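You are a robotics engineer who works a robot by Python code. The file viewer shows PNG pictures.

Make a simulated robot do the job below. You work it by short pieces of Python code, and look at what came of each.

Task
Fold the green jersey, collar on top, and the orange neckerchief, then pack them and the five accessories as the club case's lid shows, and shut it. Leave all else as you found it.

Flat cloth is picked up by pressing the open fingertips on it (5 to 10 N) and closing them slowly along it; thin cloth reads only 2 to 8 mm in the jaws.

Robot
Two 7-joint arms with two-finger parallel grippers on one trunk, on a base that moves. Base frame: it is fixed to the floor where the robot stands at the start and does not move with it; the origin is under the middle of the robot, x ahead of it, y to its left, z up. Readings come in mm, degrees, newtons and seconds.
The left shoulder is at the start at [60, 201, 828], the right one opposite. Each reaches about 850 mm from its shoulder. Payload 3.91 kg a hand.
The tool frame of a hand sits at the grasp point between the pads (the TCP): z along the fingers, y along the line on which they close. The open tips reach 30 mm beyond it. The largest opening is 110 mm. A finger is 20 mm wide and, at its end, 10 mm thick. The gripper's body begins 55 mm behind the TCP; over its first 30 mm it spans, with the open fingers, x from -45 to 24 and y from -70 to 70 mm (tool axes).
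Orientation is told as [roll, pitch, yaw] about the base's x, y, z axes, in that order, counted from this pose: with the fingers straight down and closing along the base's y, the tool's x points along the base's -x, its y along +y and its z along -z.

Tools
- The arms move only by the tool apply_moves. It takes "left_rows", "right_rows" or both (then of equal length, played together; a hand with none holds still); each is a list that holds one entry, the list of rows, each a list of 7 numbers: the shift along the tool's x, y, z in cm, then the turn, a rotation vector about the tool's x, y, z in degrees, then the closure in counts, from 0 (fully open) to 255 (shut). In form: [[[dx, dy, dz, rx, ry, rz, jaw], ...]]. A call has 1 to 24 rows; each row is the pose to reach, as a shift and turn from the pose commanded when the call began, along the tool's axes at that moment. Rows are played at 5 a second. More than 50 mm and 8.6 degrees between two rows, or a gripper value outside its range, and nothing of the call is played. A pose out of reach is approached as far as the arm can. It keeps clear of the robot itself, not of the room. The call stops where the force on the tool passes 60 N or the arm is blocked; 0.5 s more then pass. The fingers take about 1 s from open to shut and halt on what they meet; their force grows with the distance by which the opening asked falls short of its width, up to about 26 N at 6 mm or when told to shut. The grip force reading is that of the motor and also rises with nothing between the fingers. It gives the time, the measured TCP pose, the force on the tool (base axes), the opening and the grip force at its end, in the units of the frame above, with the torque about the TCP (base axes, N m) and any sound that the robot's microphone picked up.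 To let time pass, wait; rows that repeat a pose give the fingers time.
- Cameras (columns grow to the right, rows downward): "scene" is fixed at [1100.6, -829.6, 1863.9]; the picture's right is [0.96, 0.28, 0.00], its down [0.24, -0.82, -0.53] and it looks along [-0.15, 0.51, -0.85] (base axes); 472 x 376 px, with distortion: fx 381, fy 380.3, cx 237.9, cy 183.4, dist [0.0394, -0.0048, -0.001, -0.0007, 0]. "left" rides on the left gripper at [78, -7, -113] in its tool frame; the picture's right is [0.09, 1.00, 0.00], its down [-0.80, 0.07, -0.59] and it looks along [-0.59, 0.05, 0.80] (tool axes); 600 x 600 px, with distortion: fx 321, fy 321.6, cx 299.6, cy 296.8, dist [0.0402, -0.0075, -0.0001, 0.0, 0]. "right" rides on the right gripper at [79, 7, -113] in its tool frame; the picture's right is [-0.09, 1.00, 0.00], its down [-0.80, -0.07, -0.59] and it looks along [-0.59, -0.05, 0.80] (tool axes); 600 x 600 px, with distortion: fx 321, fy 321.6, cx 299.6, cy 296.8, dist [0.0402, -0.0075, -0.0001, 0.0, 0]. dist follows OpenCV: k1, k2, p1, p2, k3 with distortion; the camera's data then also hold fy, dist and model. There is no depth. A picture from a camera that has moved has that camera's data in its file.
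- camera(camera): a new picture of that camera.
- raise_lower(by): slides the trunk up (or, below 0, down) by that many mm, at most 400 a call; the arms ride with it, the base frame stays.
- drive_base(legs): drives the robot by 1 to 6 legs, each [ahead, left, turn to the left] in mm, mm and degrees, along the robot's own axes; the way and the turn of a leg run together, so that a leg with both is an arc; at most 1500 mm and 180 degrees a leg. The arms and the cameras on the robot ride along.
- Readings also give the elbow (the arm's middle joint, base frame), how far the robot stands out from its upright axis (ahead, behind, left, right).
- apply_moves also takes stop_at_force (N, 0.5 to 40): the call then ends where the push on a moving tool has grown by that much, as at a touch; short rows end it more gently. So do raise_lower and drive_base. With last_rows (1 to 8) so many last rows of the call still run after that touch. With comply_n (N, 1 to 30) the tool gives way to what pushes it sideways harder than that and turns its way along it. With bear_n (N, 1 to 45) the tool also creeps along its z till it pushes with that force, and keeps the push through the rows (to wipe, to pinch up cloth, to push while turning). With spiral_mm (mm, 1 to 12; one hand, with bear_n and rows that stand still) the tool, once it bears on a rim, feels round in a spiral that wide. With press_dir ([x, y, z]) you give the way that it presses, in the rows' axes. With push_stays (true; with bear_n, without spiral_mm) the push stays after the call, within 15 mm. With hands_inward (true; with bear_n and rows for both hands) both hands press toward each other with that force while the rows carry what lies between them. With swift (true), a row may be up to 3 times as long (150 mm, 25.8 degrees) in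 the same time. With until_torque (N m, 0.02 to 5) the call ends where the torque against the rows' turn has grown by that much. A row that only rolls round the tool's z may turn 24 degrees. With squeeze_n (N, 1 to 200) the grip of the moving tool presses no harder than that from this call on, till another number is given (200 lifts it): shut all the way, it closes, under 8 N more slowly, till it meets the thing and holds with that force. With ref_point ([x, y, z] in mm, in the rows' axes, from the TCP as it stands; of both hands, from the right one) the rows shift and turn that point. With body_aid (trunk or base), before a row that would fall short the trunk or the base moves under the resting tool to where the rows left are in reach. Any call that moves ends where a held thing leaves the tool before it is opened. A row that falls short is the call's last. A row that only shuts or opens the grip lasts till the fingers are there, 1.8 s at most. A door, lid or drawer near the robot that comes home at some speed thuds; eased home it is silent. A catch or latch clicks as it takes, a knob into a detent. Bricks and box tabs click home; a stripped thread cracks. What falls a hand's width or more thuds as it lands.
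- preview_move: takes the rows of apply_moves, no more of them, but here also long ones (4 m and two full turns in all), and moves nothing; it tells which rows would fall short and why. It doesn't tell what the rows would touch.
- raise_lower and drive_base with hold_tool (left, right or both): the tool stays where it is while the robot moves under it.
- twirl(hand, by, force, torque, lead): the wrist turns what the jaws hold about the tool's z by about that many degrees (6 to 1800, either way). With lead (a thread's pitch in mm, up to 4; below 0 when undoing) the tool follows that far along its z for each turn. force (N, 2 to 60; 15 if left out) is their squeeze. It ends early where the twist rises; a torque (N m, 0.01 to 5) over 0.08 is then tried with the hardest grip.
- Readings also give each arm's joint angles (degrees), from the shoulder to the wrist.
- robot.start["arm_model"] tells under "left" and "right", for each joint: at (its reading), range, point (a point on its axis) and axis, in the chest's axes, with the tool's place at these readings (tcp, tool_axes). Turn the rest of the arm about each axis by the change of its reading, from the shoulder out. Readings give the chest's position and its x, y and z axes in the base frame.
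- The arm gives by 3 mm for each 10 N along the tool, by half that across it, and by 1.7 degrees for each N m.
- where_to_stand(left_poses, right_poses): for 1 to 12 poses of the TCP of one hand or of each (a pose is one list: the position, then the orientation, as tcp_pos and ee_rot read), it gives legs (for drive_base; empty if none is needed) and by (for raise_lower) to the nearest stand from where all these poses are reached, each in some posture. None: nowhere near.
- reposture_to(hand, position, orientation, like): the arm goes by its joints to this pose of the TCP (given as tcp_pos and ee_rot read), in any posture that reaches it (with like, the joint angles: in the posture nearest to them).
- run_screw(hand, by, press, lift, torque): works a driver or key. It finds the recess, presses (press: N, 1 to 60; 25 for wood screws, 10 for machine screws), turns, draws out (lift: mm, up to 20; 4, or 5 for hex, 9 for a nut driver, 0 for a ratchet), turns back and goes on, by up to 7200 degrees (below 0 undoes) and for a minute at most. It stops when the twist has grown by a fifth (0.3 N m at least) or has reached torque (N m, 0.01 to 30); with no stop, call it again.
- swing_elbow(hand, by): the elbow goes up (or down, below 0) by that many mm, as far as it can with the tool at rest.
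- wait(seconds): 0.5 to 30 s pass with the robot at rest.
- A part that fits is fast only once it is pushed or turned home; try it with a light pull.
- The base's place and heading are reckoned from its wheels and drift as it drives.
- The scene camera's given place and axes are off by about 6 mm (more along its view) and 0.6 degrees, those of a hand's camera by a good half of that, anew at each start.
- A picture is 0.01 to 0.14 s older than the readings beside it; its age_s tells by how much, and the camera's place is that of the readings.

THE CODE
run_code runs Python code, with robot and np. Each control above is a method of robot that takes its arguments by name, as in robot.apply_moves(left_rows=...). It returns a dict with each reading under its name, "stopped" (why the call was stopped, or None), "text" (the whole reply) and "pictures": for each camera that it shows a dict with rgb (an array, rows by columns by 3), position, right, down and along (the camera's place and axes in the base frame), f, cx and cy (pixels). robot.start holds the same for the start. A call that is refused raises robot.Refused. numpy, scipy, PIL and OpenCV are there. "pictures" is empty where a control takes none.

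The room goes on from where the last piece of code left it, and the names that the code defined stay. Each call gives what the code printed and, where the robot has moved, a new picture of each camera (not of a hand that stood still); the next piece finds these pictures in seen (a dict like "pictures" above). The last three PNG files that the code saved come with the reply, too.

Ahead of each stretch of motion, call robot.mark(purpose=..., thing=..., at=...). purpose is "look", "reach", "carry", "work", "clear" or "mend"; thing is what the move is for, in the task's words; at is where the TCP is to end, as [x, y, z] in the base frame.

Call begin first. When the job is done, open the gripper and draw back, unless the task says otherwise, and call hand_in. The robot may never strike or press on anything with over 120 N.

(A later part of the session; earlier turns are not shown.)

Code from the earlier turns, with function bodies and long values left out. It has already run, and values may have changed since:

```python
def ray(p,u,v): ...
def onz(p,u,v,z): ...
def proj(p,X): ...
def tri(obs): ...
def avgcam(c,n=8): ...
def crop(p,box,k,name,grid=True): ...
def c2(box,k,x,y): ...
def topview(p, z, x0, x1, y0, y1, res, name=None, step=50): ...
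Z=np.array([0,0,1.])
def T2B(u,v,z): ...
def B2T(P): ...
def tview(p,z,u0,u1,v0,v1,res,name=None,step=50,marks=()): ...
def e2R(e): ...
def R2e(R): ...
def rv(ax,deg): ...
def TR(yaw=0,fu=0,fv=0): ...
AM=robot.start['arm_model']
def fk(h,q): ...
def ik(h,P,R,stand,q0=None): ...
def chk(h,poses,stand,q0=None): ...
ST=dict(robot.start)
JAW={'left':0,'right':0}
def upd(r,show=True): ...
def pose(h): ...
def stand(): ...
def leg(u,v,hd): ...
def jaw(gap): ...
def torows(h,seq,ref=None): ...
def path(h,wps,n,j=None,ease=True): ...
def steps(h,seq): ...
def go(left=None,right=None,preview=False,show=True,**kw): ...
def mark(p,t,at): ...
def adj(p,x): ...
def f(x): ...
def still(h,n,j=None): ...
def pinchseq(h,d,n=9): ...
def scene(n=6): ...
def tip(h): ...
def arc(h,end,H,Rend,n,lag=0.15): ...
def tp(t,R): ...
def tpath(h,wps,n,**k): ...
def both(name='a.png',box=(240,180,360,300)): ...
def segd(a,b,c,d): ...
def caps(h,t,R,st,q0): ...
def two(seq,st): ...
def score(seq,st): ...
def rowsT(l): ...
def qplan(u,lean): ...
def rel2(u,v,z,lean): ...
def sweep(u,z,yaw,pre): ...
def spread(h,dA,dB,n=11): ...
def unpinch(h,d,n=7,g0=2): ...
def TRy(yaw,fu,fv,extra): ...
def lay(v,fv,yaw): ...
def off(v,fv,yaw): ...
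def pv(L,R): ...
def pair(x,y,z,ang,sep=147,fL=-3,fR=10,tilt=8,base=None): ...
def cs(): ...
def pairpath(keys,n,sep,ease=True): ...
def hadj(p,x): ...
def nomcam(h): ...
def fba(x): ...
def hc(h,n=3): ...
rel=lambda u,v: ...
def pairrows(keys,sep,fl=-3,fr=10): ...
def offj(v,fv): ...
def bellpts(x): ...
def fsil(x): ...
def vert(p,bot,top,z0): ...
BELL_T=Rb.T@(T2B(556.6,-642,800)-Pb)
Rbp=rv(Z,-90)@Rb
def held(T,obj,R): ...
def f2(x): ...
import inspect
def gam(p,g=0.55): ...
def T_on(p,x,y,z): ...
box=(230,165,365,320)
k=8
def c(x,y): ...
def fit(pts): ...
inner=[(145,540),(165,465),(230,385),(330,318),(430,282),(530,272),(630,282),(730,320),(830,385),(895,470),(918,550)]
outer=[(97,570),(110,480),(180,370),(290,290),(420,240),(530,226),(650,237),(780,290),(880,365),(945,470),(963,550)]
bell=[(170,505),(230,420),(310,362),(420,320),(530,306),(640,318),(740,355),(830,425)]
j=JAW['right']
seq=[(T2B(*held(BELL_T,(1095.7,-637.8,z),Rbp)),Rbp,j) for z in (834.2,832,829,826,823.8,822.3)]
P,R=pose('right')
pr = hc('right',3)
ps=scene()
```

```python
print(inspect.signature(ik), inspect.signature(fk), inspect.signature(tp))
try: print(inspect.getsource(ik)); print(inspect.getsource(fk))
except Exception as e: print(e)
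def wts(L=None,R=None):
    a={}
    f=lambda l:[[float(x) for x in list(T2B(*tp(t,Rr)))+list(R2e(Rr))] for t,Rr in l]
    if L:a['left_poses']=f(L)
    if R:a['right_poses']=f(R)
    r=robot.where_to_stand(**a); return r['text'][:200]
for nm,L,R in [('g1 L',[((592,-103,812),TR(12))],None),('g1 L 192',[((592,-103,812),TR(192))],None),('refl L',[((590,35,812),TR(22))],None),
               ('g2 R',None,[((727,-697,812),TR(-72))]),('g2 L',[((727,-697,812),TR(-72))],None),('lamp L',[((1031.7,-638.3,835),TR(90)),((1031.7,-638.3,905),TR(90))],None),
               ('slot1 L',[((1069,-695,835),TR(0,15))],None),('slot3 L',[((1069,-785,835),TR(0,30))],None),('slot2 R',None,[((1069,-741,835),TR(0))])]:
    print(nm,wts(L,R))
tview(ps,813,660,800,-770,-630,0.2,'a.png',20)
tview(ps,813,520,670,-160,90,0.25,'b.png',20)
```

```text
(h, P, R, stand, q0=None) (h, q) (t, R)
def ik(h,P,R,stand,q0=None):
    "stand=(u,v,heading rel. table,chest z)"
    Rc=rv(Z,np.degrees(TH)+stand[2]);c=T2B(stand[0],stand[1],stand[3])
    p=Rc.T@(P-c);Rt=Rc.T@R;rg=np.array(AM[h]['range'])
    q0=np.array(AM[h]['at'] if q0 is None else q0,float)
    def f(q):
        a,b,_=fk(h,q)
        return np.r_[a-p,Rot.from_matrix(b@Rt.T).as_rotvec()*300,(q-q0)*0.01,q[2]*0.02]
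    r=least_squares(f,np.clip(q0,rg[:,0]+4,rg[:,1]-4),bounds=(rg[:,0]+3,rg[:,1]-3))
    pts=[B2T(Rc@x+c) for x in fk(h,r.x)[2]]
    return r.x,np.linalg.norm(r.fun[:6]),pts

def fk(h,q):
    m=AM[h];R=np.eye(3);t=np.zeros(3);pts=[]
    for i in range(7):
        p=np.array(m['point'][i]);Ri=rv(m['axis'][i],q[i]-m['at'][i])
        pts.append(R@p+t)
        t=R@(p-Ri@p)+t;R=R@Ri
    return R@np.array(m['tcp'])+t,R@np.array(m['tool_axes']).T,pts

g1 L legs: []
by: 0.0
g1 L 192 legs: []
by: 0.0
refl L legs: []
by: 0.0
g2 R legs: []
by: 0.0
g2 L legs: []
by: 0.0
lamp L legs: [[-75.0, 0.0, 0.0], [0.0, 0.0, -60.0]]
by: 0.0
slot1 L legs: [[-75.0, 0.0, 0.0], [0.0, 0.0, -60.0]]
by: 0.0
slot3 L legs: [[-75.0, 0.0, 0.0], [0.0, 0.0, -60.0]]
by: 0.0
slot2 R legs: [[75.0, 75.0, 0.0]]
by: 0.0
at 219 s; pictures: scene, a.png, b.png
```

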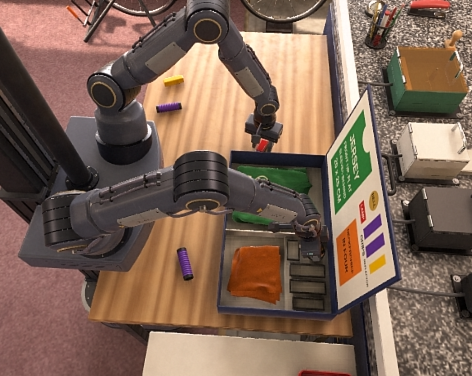

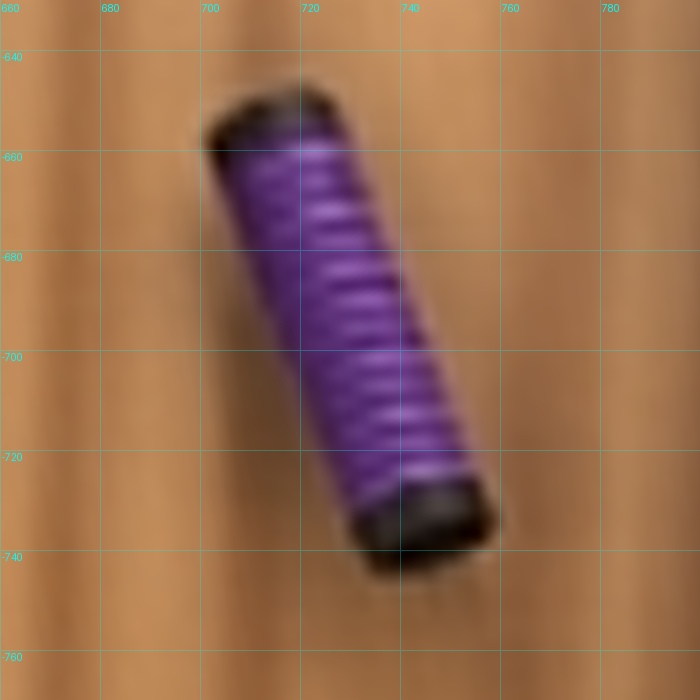

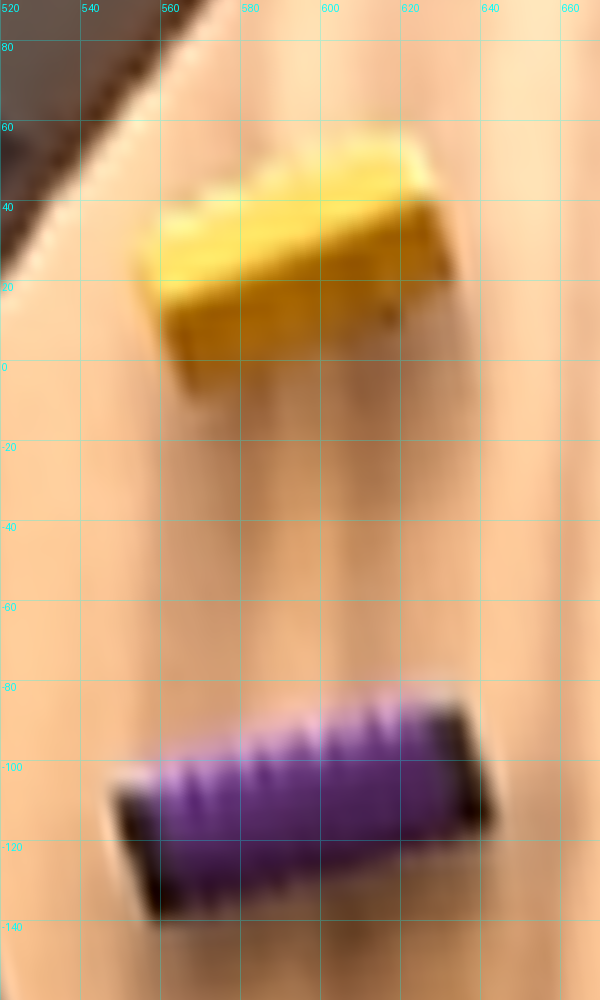

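```python
print('lamp',pv([((933,-274,905),TR(72)),((1000,-450,905),TR(85)),((1031.7,-638.3,890),TR(90)),((1031.7,-638.3,835),TR(90))],[((1096,-638,900),Rbp),((900,-700,900),TR(-30)),((730,-697,880),TR(-70)),((730,-697,813),TR(-70))]))
print(robot.preview_move(left_rows=[torows('left',rowsT([((933,-274,905),TR(72)),((1000,-450,905),TR(85)),((1031.7,-638.3,890),TR(90)),((1031.7,-638.3,835),TR(90))]))],right_rows=[torows('right',rowsT([((1096,-638,900),Rbp),((900,-700,900),TR(-30)),((730,-697,880),TR(-70)),((730,-697,813),TR(-70))]))])['text'])
print('slot2 R',pv(None,[((1096,-638,900),Rbp),((1069,-741,880),TR(0)),((1069,-741,835),TR(0))]))
print('g1 L',robot.preview_move(left_rows=[torows('left',rowsT([((933,-274,905),TR(72)),((750,-150,905),TR(40)),((595,-110,880),TR(15)),((595,-110,813),TR(15))]))])['text'])
print('refl L',robot.preview_move(left_rows=[torows('left',rowsT([((933,-274,905),TR(72)),((750,-50,905),TR(40)),((595,25,880),TR(22)),((595,25,813),TR(22))]))])['text'])
print(stand(), ST['chest_pos'] if 'chest_pos' in ST else [k for k in ST])
```

```text
lamp every row is in reach
every row is in reach
slot2 R every row is in reach
g1 L every row is in reach
refl L every row is in reach
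(np.float64(458.38695385610276), np.float64(-513.6647258032452), np.float64(0.0), 1109.0) ['stopped', 'text', 'time_s', 'left_tcp_pos', 'left_ee_rot', 'left_force', 'left_torque', 'left_finger_gap', 'left_gripper_force', 'left_joint angles', 'left_elbow', 'right_tcp_pos', 'right_ee_rot', 'right_force', 'right_torque', 'right_finger_gap', 'right_gripper_force', 'right_joint angles', 'right_elbow', 'trunk travel left (down, up)', 'robot x, y, heading', 'stands out', 'chest position', 'chest axes', 'pictures', 'arm_model', "left joints allow a turn about the tool's z of", "right joints allow a turn about the tool's z of", 'left_mean force', 'right_mean force', 'stops so far', 'stopped in leg 1', 'stopped in row 3 (right hand)', 'stopped in row 6 (right hand)']
at 219 s; pictures: scene
```

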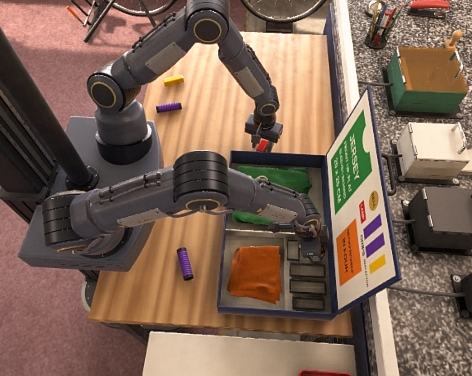

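```python
def TRl(yaw,lean):
    "lean about the closing axis: fingers toward the hand's own ahead"
    return rv(Z,yaw)@TR(0,lean)
print(np.round(TRl(22,0)-TR(22),3).any(), np.round(TRl(0,18)-Rbp,3).any())
Rt=[((1096,-638,900),Rbp),((1000,-760,960),TR(0)),((850,-900,1000),TR(0)),((800,-900,1000),TR(0)),((800,-900,1000),TR(0))]
for lean,uu in [(20,1050),(25,1050),(30,1050),(30,1069),(35,1069),(35,1055)]:
    L=[((933,-274,905),TR(72)),((900,-450,930),TRl(20,lean)),((960,-650,920),TRl(0,lean)),((uu,-785,880),TRl(0,lean)),((uu,-785,838),TRl(0,lean))]
    print('slot3',lean,uu,pv(L,Rt))
for lean in (10,15,20):
    L=[((933,-274,905),TR(72)),((900,-450,930),TRl(20,lean)),((960,-600,920),TRl(0,lean)),((1069,-695,880),TRl(0,lean)),((1069,-695,836),TRl(0,lean))]
    print('slot1',lean,pv(L,Rt))
for lean in (15,20):
    print('g1',lean,pv([((933,-274,905),TR(72)),((750,-150,905),TRl(40,lean)),((595,-110,880),TRl(15,lean)),((595,-110,814),TRl(15,lean))],None))
    q,e,pts=ik('left',T2B(*tp((595,-110,814),TRl(15,lean))),TRl(15,lean),stand(),ST['left_joint angles']);print(q,e,pts[3],pts[5])
for lean in (25,30,35):
    print('refl',lean,pv([((933,-274,905),TR(72)),((750,-50,905),TRl(40,lean)),((577,20,880),TRl(22,lean)),((577,20,817),TRl(22,lean))],None))
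    q,e,pts=ik('left',T2B(*tp((577,20,817),TRl(22,lean))),TRl(22,lean),stand(),ST['left_joint angles']);print(q,e,pts[3],pts[5])
print(AM['left']['range'], ST['stands out'])
```

```text
False True
slot3 20 1050 left hand would fall short: row 5 (row 5: joint 4 at its end (1 is at the shoulder); short by 32.0 mm and 0.0 degrees; no clear posture reaches the last pose from here; it does with the base 100.0 mm ahead and 0.0 to the left; it 
slot3 25 1050 every row is in reach
slot3 30 1050 every row is in reach
slot3 30 1069 every row is in reach
slot3 35 1069 every row is in reach
slot3 35 1055 every row is in reach
slot1 10 every row is in reach
slot1 15 every row is in reach
slot1 20 every row is in reach
g1 15 every row is in reach
[ 66.   26.4 -20.5 144.6 -53.4 -25.5 -14.8] 0.006560446098226792 [ 577.9  -79.1 1346.6] [ 536.3 -125.8 1041. ]
g1 20 every row is in reach
[ 71.8  28.4 -20.1 145.2 -57.2 -33.3 -16.8] 0.0070561678824079535 [ 567.2  -66.2 1335.9] [ 517.4 -130.9 1034.8]
refl 25 every row is in reach
[ 79.6  28.7 -19.6 123.8 -88.6 -34.5  20.8] 0.005731940363627796 [ 546.3  -60.1 1332.8] [ 484.9  -17.3 1030. ]
refl 30 every row is in reach
[ 83.2  30.7 -19.1 124.1 -85.1 -41.   14.5] 0.005454686200589106 [ 537.3  -51.2 1323.5] [ 468.1  -24.1 1020.5]
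refl 35 every row is in reach
[ 86.6  33.1 -18.8 124.1 -83.  -47.8   9.7] 0.005417916591115287 [ 528.   -41.6 1311.9] [ 452.   -30.6 1009.5]
[[-129.0, 129.0], [-84.0, 118.0], [-147.0, 147.0], [2.0, 152.0], [-164.0, 164.0], [-115.0, 115.0], [-172.0, 172.0]] [650.0, 290.0, 290.0, 290.0]
at 219 s; pictures: scene
```

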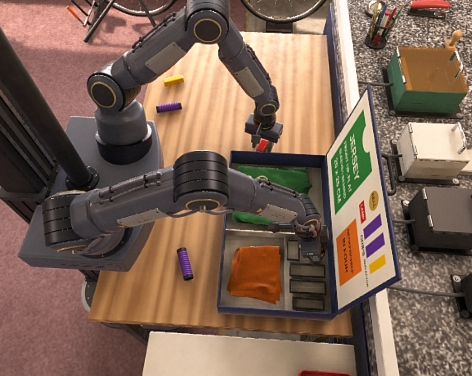

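```python
print(R2e(TRl(0,18)),R2e(Rbp))
mark('clear','bell',(1083,-638,905))
r=go(left=still('left',2,255),right=still('right',2,jaw(54)),squeeze_n=18)
Rn=TR(0,-8)
mark('reach','orange neckerchief',tp((990,-742,832),Rn))
t0=tip('right')
seq=tpath('right',[((t0[0]-1,t0[1],868),Rbp,jaw(54),2.0),((1060,-675,880),TR(0,8),jaw(35),4.2),((1003,-735,858),TR(0,-5),255,7.6),((990,-742,832),Rn,255,10)],10)
r=go(right=seq,preview=True)
if 'every row is in reach' in r['text']:
    r=go(right=seq)
    pr=hc('right'); tview(pr,808,900,1060,-820,-600,0.22,'a.png',20)
```

```text
[ -0.  -18.   12.6] [ -0.2 -18.   13. ]
t 220.2 stopped None
  left T [ 932.9 -274.1  842.9] rot [-0.2, 0.0, 81.7] F [-0.3 -0.   2.1] gap 27.0 gf 17.3 q [-12.8, 52.6, -28.2, 100.3, 4.5, 28.6, 60.2]
  right T [1087.3 -637.3  867.9] rot [-0.2, -17.9, 13.0] F [-0.1 -0.3 -0.4] gap 54.3 gf 0.1 q [-14.2, 62.0, -13.0, 76.6, -22.5, 28.5, 24.6]
  > left joints allow a turn about the tool's z of: [280.0, -160.0]
  > right joints allow a turn about the tool's z of: [200.0, -220.0]
  > stops so far: 1
steps [(np.float64(32.1), np.float64(5.2))]
every row is in reach
t 223.1 stopped None
  left T [ 932.8 -274.3  842.9] rot [-0.2, 0.0, 81.7] F [0.1 0.2 2.3] gap 27.0 gf 16.8 q [-12.8, 52.6, -28.2, 100.3, 4.5, 28.6, 60.2]
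  right T [ 993.9 -742.3  861.6] rot [-0.2, 7.9, 12.7] F [-0.2  0.2 -0.1] gap 0.0 gf 19.9 q [-0.4, 56.3, -8.3, 78.8, -17.4, 52.9, 8.2]
  > right joints allow a turn about the tool's z of: [210.0, -200.0]
  > stops so far: 1
at 223 s; pictures: scene, right, left, a.png
```

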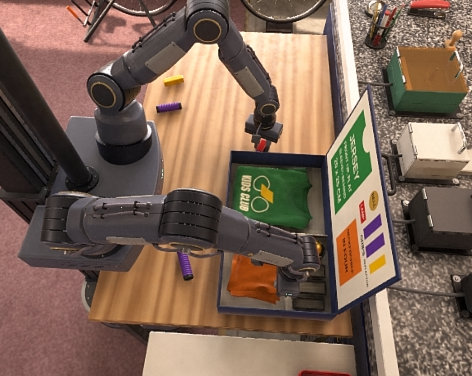

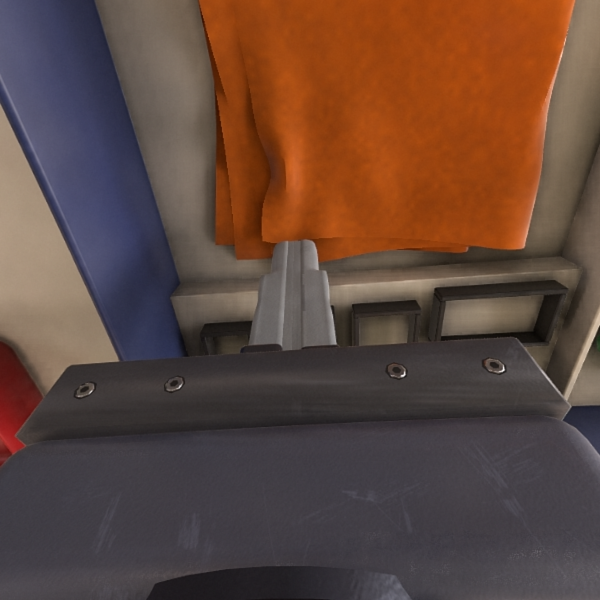

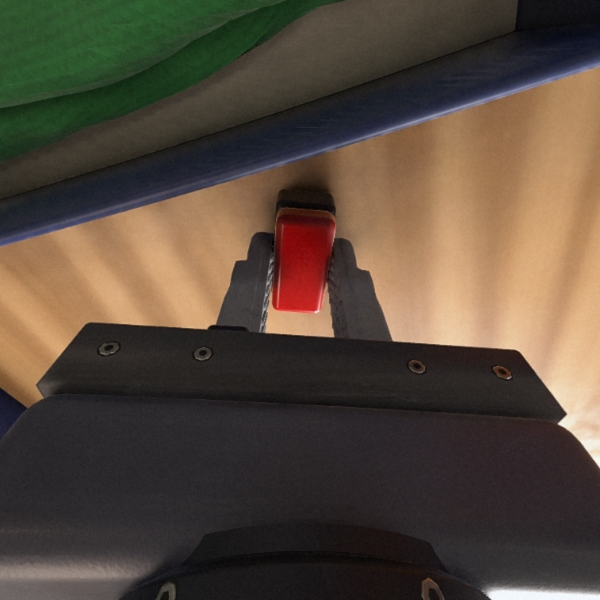

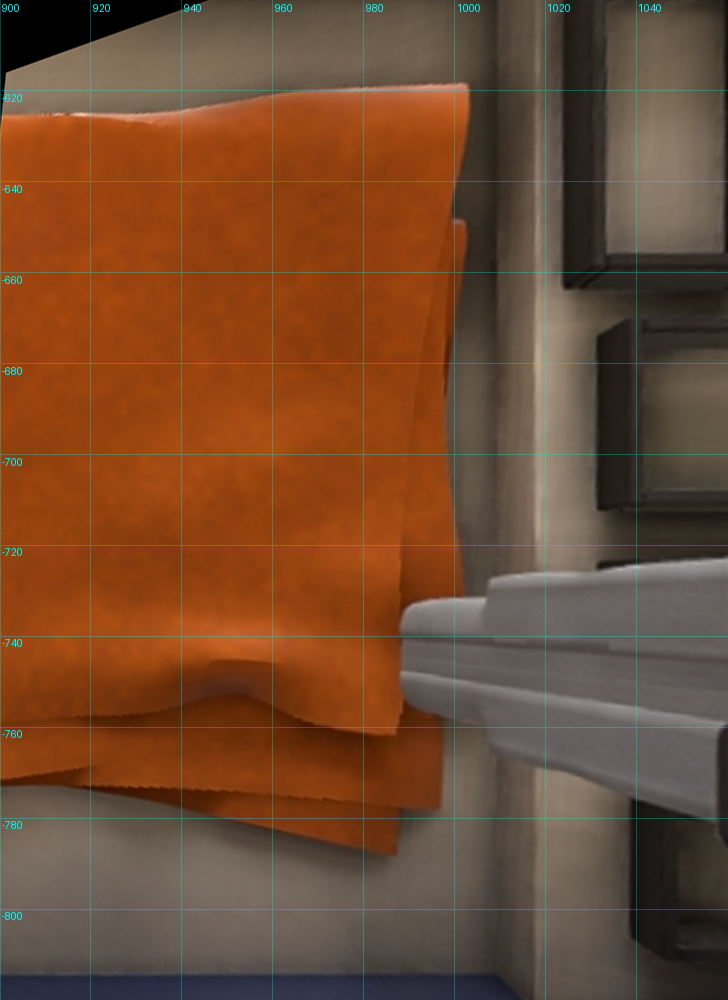

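```python
mark('work','orange neckerchief',tp((994.5,-760,809),Rn))
r=go(right=tpath('right',[((994.5,-738,812.5),Rn,255)],3))
r=go(right=still('right',3),bear_n=3)
t0=tip('right');print(t0)
P,R=pose('right')
seq=[(P+T2B(0,-d,0)-T2B(0,0,0),R,255) for d in (3,8,13,18,22,22)]
r=go(right=seq,bear_n=3)
print(tip('right'))
pr=hc('right'); tview(pr,808,900,1060,-820,-600,0.22,'a.png',20)
```

```text
t 224.1 stopped None
  left T [ 932.8 -274.3  842.9] rot [-0.2, 0.0, 81.7] F [0.2 0.1 2.1] gap 27.0 gf 17.3 q [-12.8, 52.6, -28.2, 100.4, 4.5, 28.6, 60.2]
  right T [ 998.6 -737.4  842.3] rot [-0.2, 8.0, 12.2] F [-0.4 -0.   0. ] gap 0.0 gf 20.1 q [-0.2, 59.4, -8.3, 76.9, -17.2, 51.9, 8.9]
  > right joints allow a turn about the tool's z of: [210.0, -200.0]
  > stops so far: 1
t 225.0 stopped None
  left T [ 932.8 -274.3  842.9] rot [-0.2, 0.0, 81.7] F [ 0.5 -0.2  1.5] gap 27.0 gf 16.7 q [-12.8, 52.6, -28.2, 100.3, 4.5, 28.6, 60.2]
  right T [ 998.2 -737.1  838.8] rot [-0.2, 7.9, 12.2] F [-0.3 -0.2  2.3] gap 0.0 gf 20.4 q [-0.1, 59.8, -8.4, 76.9, -17.2, 51.4, 9.0]
  > right joints allow a turn about the tool's z of: [210.0, -200.0]
  > stops so far: 1
[ 994.1 -737.2  809.1]
t 226.4 stopped None
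  left T [ 932.8 -274.2  842.9] rot [-0.1, 0.0, 81.7] F [-0.5  0.2  3.5] gap 27.0 gf 17.3 q [-12.8, 52.6, -28.2, 100.3, 4.5, 28.6, 60.2]
  right T [ 998.8 -759.1  838.9] rot [0.3, 8.0, 12.3] F [-0.2  1.2  3.5] gap 0.0 gf 20.4 q [2.6, 59.2, -8.1, 76.2, -17.2, 51.8, 6.1]
  > right joints allow a turn about the tool's z of: [210.0, -200.0]
  > stops so far: 1
[ 994.6 -758.9  809.2]
at 226 s; pictures: scene, right, a.png
```

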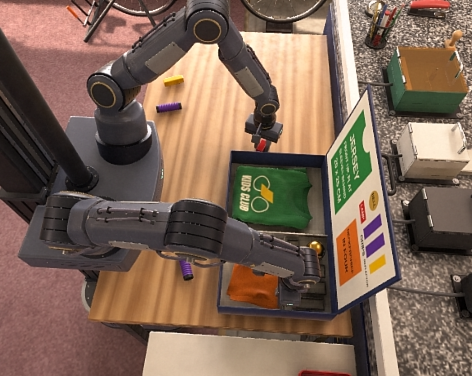

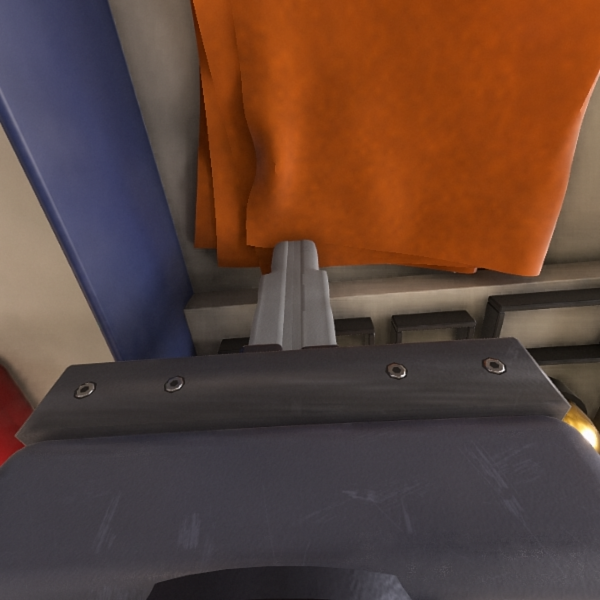

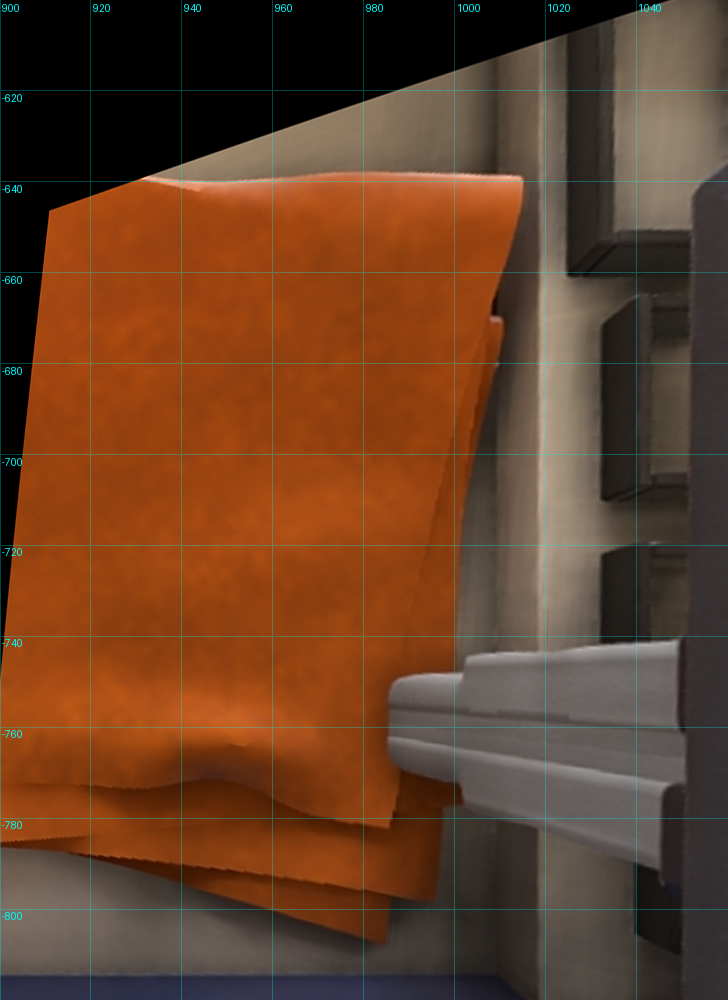

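```python
G2=(730,-696.5); Y2=-70
t0=tip('right')
for lean in (0,10,-10):
    Rg=TRl(Y2,lean); Rs=TRl(0,lean)
    Rr=[((t0[0],t0[1],860),Rn),((900,-735,900),TRl(-25,lean)),((800,-710,900),TRl(-50,lean)),(G2+(865,),Rg),(G2+(812,),Rg),(G2+(880,),Rg),((800,-710,905),TRl(-50,lean)),((900,-735,905),TRl(-25,lean)),((1069,-741,880),Rs),((1069,-741,835),Rs)]
    print(lean,pv(None,Rr))
    q=ST['right_joint angles']
    for t,Rx in Rr[:5]:
        q,e,pts=ik('right',T2B(*tp(t,Rx)),Rx,stand(),q);print('   ',q,round(e,2),pts[3])
# lamp in the left jaws
pl=hc('left',4); crop(gam(pl),(250,170,360,330),7,'l.png')
```

```text
0 every row is in reach
    [  3.5  53.9  -3.1  76.1 -21.4  58.4   8.6] 0.0 [ 789.7 -798.6 1291. ]
    [ -2.2  34.8  -4.8 107.7 -27.3  40.3  44.6] 0.0 [ 709.8 -802.8 1372.8]
    [ -7.7  26.2  -5.8 128.4 -35.1  31.4  83.6] 0.0 [ 664.7 -799.8 1401.4]
    [-14.2  30.3 -11.7 141.9 -55.7  17.2 128.8] 0.01 [ 682.3 -775.2 1398.1]
    [   3.3   43.3    2.3  140.2 -100.    21.9  169. ] 0.02 [ 748.2 -811.5 1336.4]
10 every row is in reach
    [  3.5  53.9  -3.1  76.1 -21.4  58.4   8.6] 0.0 [ 789.7 -798.6 1291. ]
    [ -7.6  32.5  -8.4 115.7 -42.7  29.6  61.3] 0.01 [ 697.  -789.7 1385.6]
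    [-15.   27.1  -6.7 133.1 -57.2  30.5 110.7] 0.0 [ 665.7 -780.3 1405.9]
    [-17.9  34.2  -4.5 143.1 -76.7  27.6 159.5] 0.01 [ 697.7 -755.5 1392.2]
    [-47.9  60.2 -40.5 141.3 -47.8  -8.  138.6] 0.01 [ 713.6 -568.  1342.1]
-10 every row is in reach
    [  3.5  53.9  -3.1  76.1 -21.4  58.4   8.6] 0.0 [ 789.7 -798.6 1291. ]
    [  1.7  38.7  -2.9  99.2 -18.4  52.   35.1] 0.0 [ 728.  -810.8 1355.6]
    [  0.1  27.3  -3.7 123.  -18.4  37.   63.1] 0.0 [ 672.  -817.8 1391.6]
    [ -1.9  28.2  -8.8 139.2 -24.2  16.7  88.2] 0.0 [ 676.7 -811.6 1391.2]
    [ -2.   41.6 -13.6 137.5 -29.1   4.2  91.3] 0.0 [ 741.3 -793.8 1349.8]
at 226 s; pictures: scene, l.png
```

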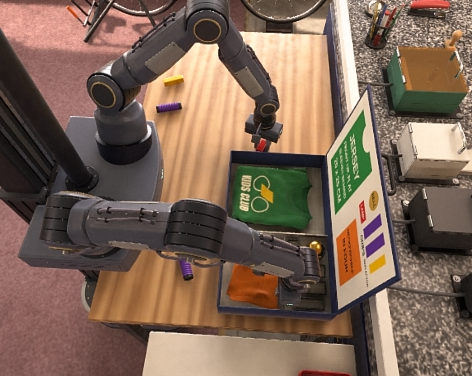

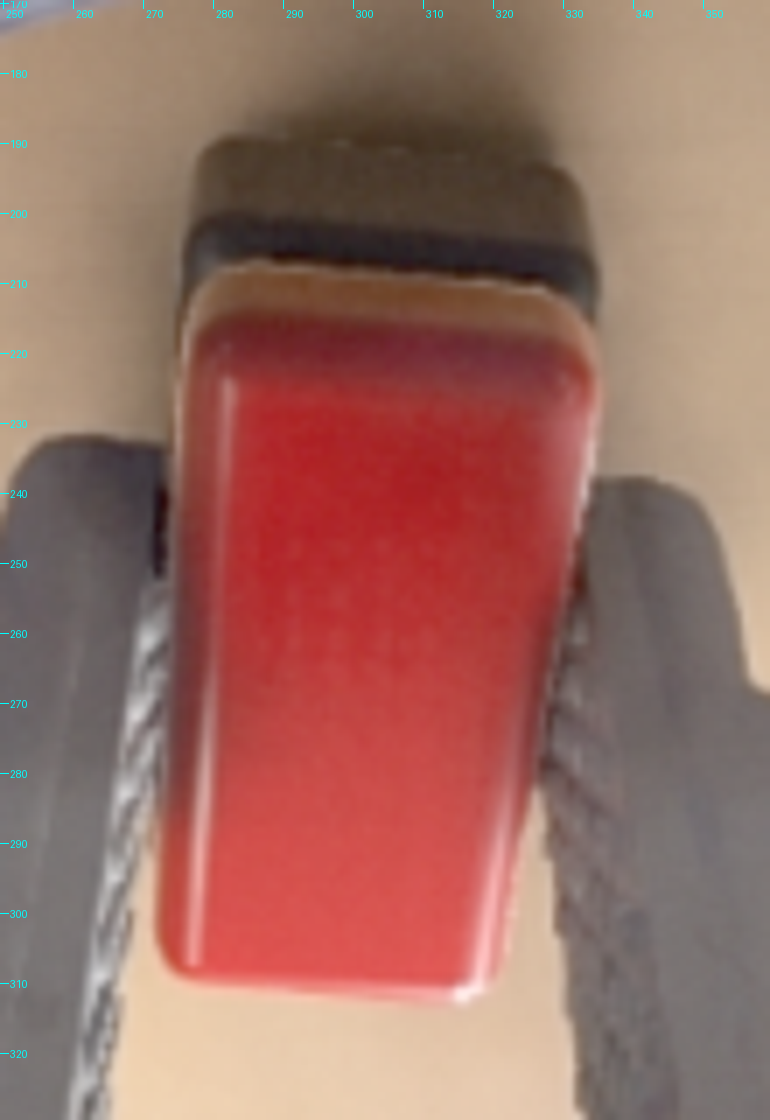

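```python
def intool(h,X):
    P,R=pose(h);return R.T@(np.array(X)-P)
box=(250,170,360,330);k=7
def c(x,y): return (box[0]+x/k-.5, box[1]+y/k-.5)
for nm,q,zs in [('near bottom L',(215,138),(800,801)),('near bottom R',(560,166),(800,801)),('near bottom mid',(385,148),(800,801)),('far top',(330,993),(826,830,834,838)),('near top',(400,385),(826,830,834,838)),('near red low',(400,318),(820,826,830))]:
    for z in zs: print(nm,z,intool('left',onz(pl,*c(*q),z)))
Y2=110
Rr=[((t0[0],t0[1],860),Rn),((900,-735,900),TR(35)),((800,-710,900),TR(80)),(G2+(865,),TR(Y2)),(G2+(812,),TR(Y2)),(G2+(880,),TR(Y2)),((800,-710,905),TR(80)),((900,-735,905),TR(35)),((1069,-741,880),TR(0)),((1069,-741,835),TR(0))]
print(pv(None,Rr))
q=ST['right_joint angles']
for t,Rx in Rr:
    q,e,pts=ik('right',T2B(*tp(t,Rx)),Rx,stand(),q);print('   ',q,round(e,2),pts[3])
```

```text
near bottom L 800 [ 26.9 -12.9  42.9]
near bottom L 801 [ 27.2 -12.9  41.9]
near bottom R 800 [27.2 11.1 42.9]
near bottom R 801 [27.5 11.  41.9]
near bottom mid 800 [27.3 -1.1 42.9]
near bottom mid 801 [27.6 -1.2 41.9]
far top 826 [-27.   -0.2  16.9]
far top 830 [-23.8  -0.4  12.9]
far top 834 [-20.5  -0.7   8.9]
far top 838 [-17.3  -0.9   4.9]
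near top 826 [21.5  0.  16.9]
near top 830 [23.3 -0.2 12.9]
near top 834 [25.  -0.5  8.9]
near top 838 [26.8 -0.8  4.9]
near red low 820 [23.3 -0.1 22.9]
near red low 826 [25.8 -0.4 16.9]
near red low 830 [27.4 -0.7 12.9]
every row is in reach
    [  3.5  53.9  -3.1  76.1 -21.4  58.4   8.6] 0.0 [ 789.7 -798.6 1291. ]
    [  2.5  34.7   1.2 107.7 -32.1  41.8 -11.5] 0.0 [ 709.3 -817.8 1367.7]
    [  0.2  26.1   3.3 128.4 -41.2  33.7 -40.9] 0.0 [ 665.6 -819.1 1394.6]
    [ -3.9  29.8  -0.3 141.9 -64.8  22.  -43. ] 0.0 [ 684.3 -804.3 1389.2]
    [   2.9   43.2    1.8  140.2 -100.    21.6  -10.9] 0.01 [ 748.2 -809.9 1337.1]
    [  1.9  26.2   7.7 141.9 -60.6  27.  -46.8] 0.01 [ 666.  -823.2 1392.8]
    [ -0.   25.2   3.4 128.3 -40.1  34.5 -41.9] 0.0 [ 660.8 -819.3 1396.9]
    [  0.1  34.1  -1.5 107.6 -29.5  41.8 -13.6] 0.0 [ 706.3 -811.  1372.5]
    [  1.5  58.2  -1.7  63.7 -21.7  59.2   9. ] 0.0 [ 804.2 -782.8 1274.6]
    [  3.5  62.8  -0.9  63.2 -23.6  55.    9.9] 0.0 [ 817.1 -785.1 1248.7]
at 226 s; pictures: scene
```

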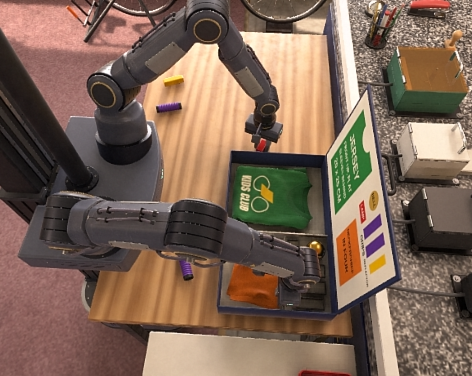

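```python
LAMP_T=np.array([1.3,0,42.7]); RL=TR(90)
mark('carry','lamp',held(LAMP_T,(1031.7,-638.3,842),RL))
jl=JAW['left']
L=path('left',[(held(LAMP_T,(934,-276,850),TR(70)),TR(70),jl,2.6),(held(LAMP_T,(941,-297,892),TR(73)),TR(73),jl,4.6),(held(LAMP_T,(978,-450,900),TR(82)),TR(82),jl,9.6),
               (held(LAMP_T,(1024,-606,884),TR(89)),TR(89),jl,14.8),(held(LAMP_T,(1031.7,-638.3,842),RL),RL,jl,18)],19)
t0=tip('right')
Rr=tpath('right',[((t0[0]-3,t0[1]+1,840),TR(0,-7),255,1.6),((965,-748,885),TR(18,-3),jaw(15),4.4),((880,-730,905),TR(52),jaw(35),9),((775,-705,895),TR(90),jaw(48),14.5),((730,-696.5,862),TR(110),jaw(48),18)],19)
r=go(left=L,right=Rr,preview=True)
print([tuple(np.round(B2T(x[0]))) for x in L][::3]);print([tuple(np.round(B2T(x[0]))) for x in Rr][::3])
if 'every row is in reach' in r['text']:
    r=go(left=L,right=Rr)
    pl=hc('left',4);pr=hc('right',4)
    tview(pl,833,990,1130,-720,-590,0.15,'a.png',10)
    tview(pr,813,660,800,-770,-630,0.15,'b.png',10)
```

```text
steps [(np.float64(37.1), np.float64(1.8)), (np.float64(21.6), np.float64(7.5))]
every row is in reach
[(np.float64(933.0), np.float64(-274.0), np.float64(853.0)), (np.float64(937.0), np.float64(-282.0), np.float64(918.0)), (np.float64(954.0), np.float64(-347.0), np.float64(940.0)), (np.float64(979.0), np.float64(-451.0), np.float64(943.0)), (np.float64(1009.0), np.float64(-554.0), np.float64(936.0)), (np.float64(1027.0), np.float64(-618.0), np.float64(918.0)), (np.float64(1032.0), np.float64(-637.0), np.float64(885.0))]
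[(np.float64(998.0), np.float64(-759.0), np.float64(850.0)), (np.float64(977.0), np.float64(-751.0), np.float64(906.0)), (np.float64(928.0), np.float64(-740.0), np.float64(929.0)), (np.float64(867.0), np.float64(-727.0), np.float64(935.0)), (np.float64(806.0), np.float64(-712.0), np.float64(930.0)), (np.float64(757.0), np.float64(-701.0), np.float64(917.0)), (np.float64(730.0), np.float64(-696.0), np.float64(892.0))]
t 231.2 stopped None
  left T [1031.9 -637.4  884.3] rot [-0.4, -0.2, 102.4] F [-0.   0.3 -0.1] gap 27.0 gf 17.1 q [-41.1, 84.6, -30.8, 43.1, 15.2, 66.1, 116.6]
  right T [ 729.8 -697.6  891.4] rot [0.2, 0.1, 122.6] F [-0.3 -0.  -0.2] gap 46.7 gf 0.1 q [-5.3, 30.3, -1.8, 142.5, -66.8, 21.1, -40.6]
  > left joints allow a turn about the tool's z of: [310.0, -60.0]
  > right joints allow a turn about the tool's z of: [350.0, -140.0]
  > stops so far: 1
at 231 s; pictures: scene, right, left, a.png, b.png
```

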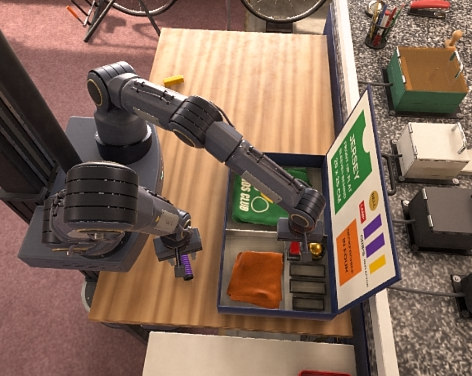

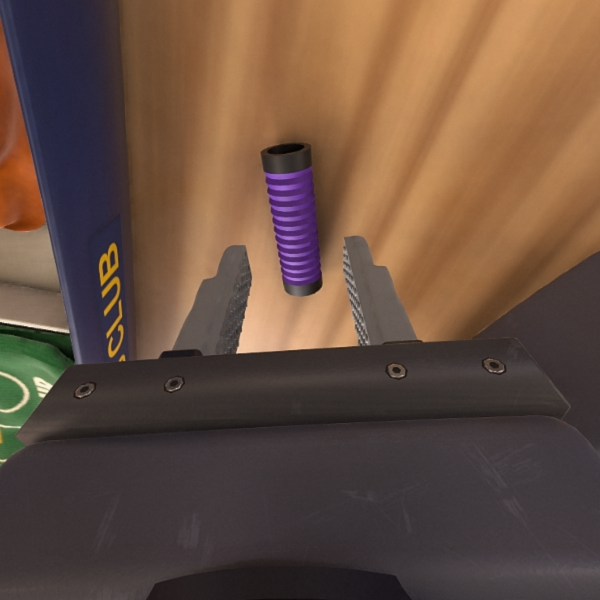

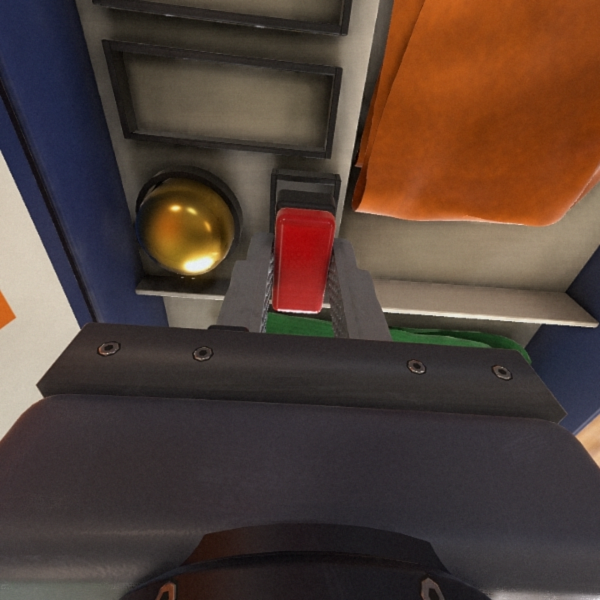

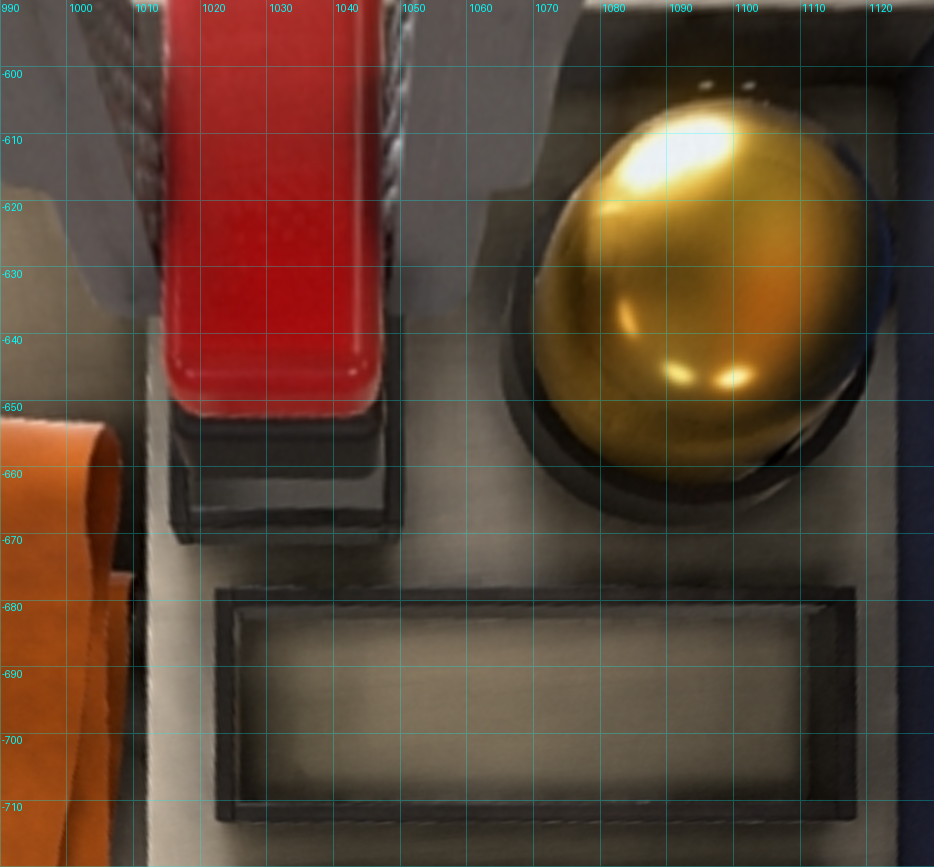

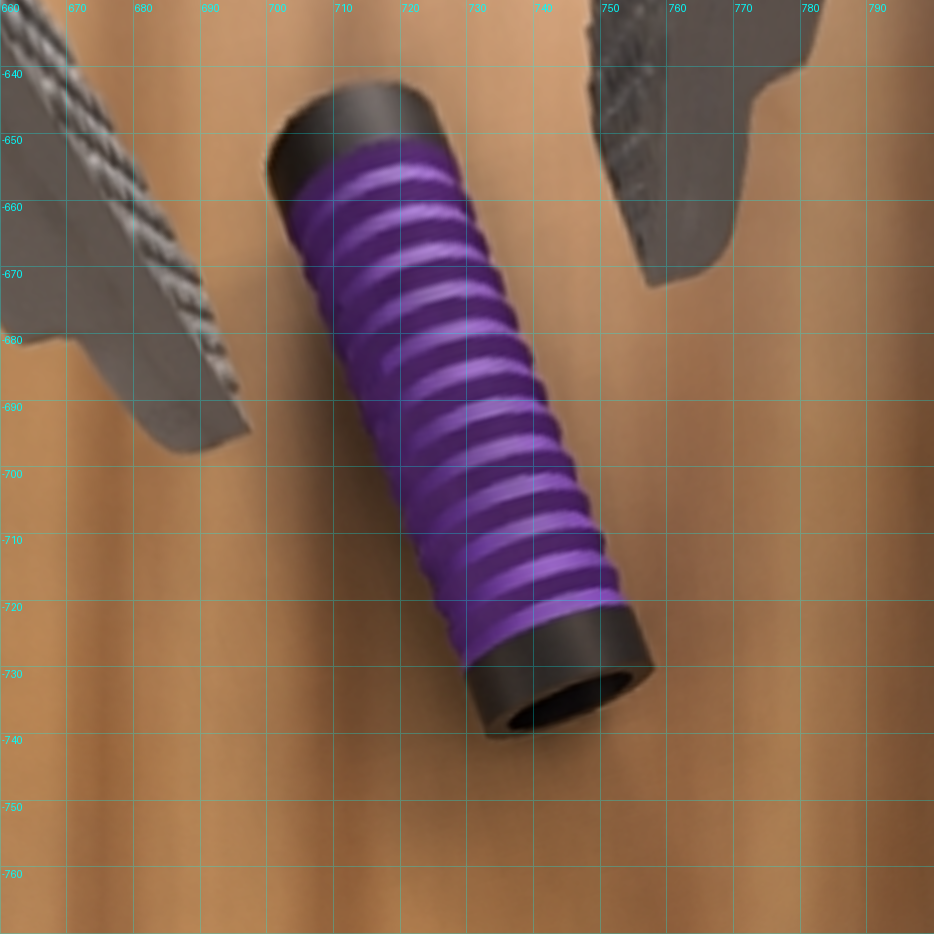

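```python
P,R=pose('left'); cur=B2T(P+R@LAMP_T); cam=B2T(pl['position']); print(cur,cam)
def rez(u,v,z0,z1,cam): 
    s=(cam[2]-z1)/(cam[2]-z0); return np.array([cam[0]+(u-cam[0])*s,cam[1]+(v-cam[1])*s])
e=rez(1031.5,-661.5,833,cur[2],cam); print('lamp near bottom edge',e)
du=1033.0-e[0]; dv=(-666.3+1.8)-e[1]; print(du,dv)
tgt=cur[:2]+np.array([np.clip(du,-2,2)*0.8,np.clip(dv,-2,2)])
mark('carry','lamp',held(LAMP_T,(tgt[0],tgt[1],822.5),RL))
L=[(T2B(*held(LAMP_T,(tgt[0],tgt[1],z),RL)),RL,jl) for z in (839.5,837,834.5,832,829.5,827,825,823.5,822.7)]
G2=(729.9,-694.2)
Rr=tpath('right',[(G2+(840,),TR(111.2),jaw(44),4),(G2+(808.8,),TR(111.2),jaw(42),9)],9,ease=False)
r=go(left=L,right=Rr,stop_at_force=6)
P,R=pose('left'); print(B2T(P+R@LAMP_T), tip('right'))
```

```text
[1032.2 -638.5  841.6] [1039.4 -716.6  997.4]
lamp near bottom edge [1031.9 -664.4]
1.0878832191526726 -0.11527995828794246
t 233.0 stopped stopped in row 6 (left hand): the force on the tool changed by as much as was asked; the commanded pose now lies on the row's line, as far along as the tool got
  left T [1033.3 -637.4  877.6] rot [0.1, 0.2, 102.9] F [ 0.1 -0.1  0.3] gap 27.0 gf 17.1 q [-40.3, 85.5, -30.4, 42.1, 15.5, 66.3, 116.8]
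  right T [ 730.2 -694.6  870. ] rot [0.1, 0.0, 123.9] F [-0.3  0.2 -0.2] gap 43.7 gf 0.0 q [-9.9, 36.3, -8.3, 142.1, -79.3, 15.5, -29.1]
  > left joints allow a turn about the tool's z of: [310.0, -60.0]
  > right joints allow a turn about the tool's z of: [350.0, -150.0]
  > stops so far: 1
  > stopped in row 6 (left hand): the force on the tool changed by as much as was asked; the commanded pose now lies on the row's line, as far along as the tool got
[1033.3 -638.8  834.9] [ 730.1 -694.6  840. ]
at 233 s; pictures: scene, right, left
```

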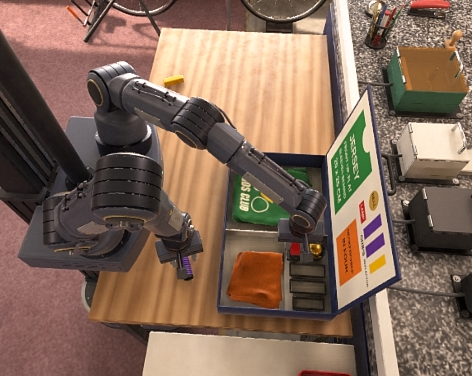

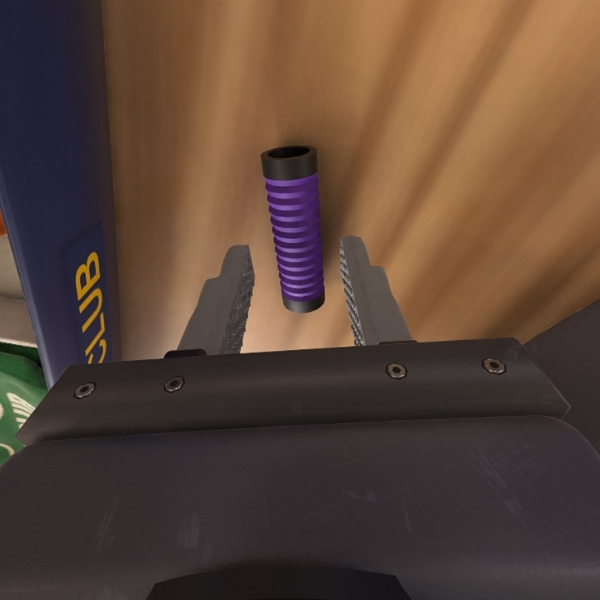

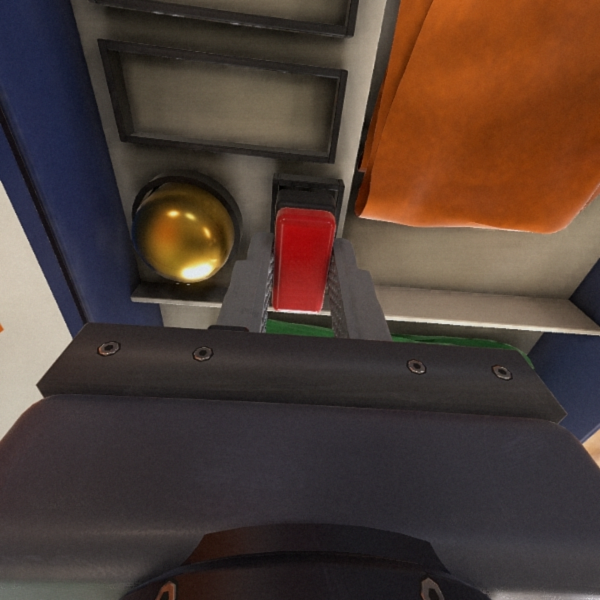

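```python
pl=hc('left',6)
crop(gam(pl,0.45),(260,165,356,250),12,'l.png')
tview(gam(pl,0.45),834,1005,1060,-680,-630,0.05,'a.png',5)
print(ST['left_torque'],ST['left_force'])
```

```text
[0.01, 0.01, 0.01] [0.1, -0.1, 0.3]
at 233 s; pictures: l.png, a.png
```

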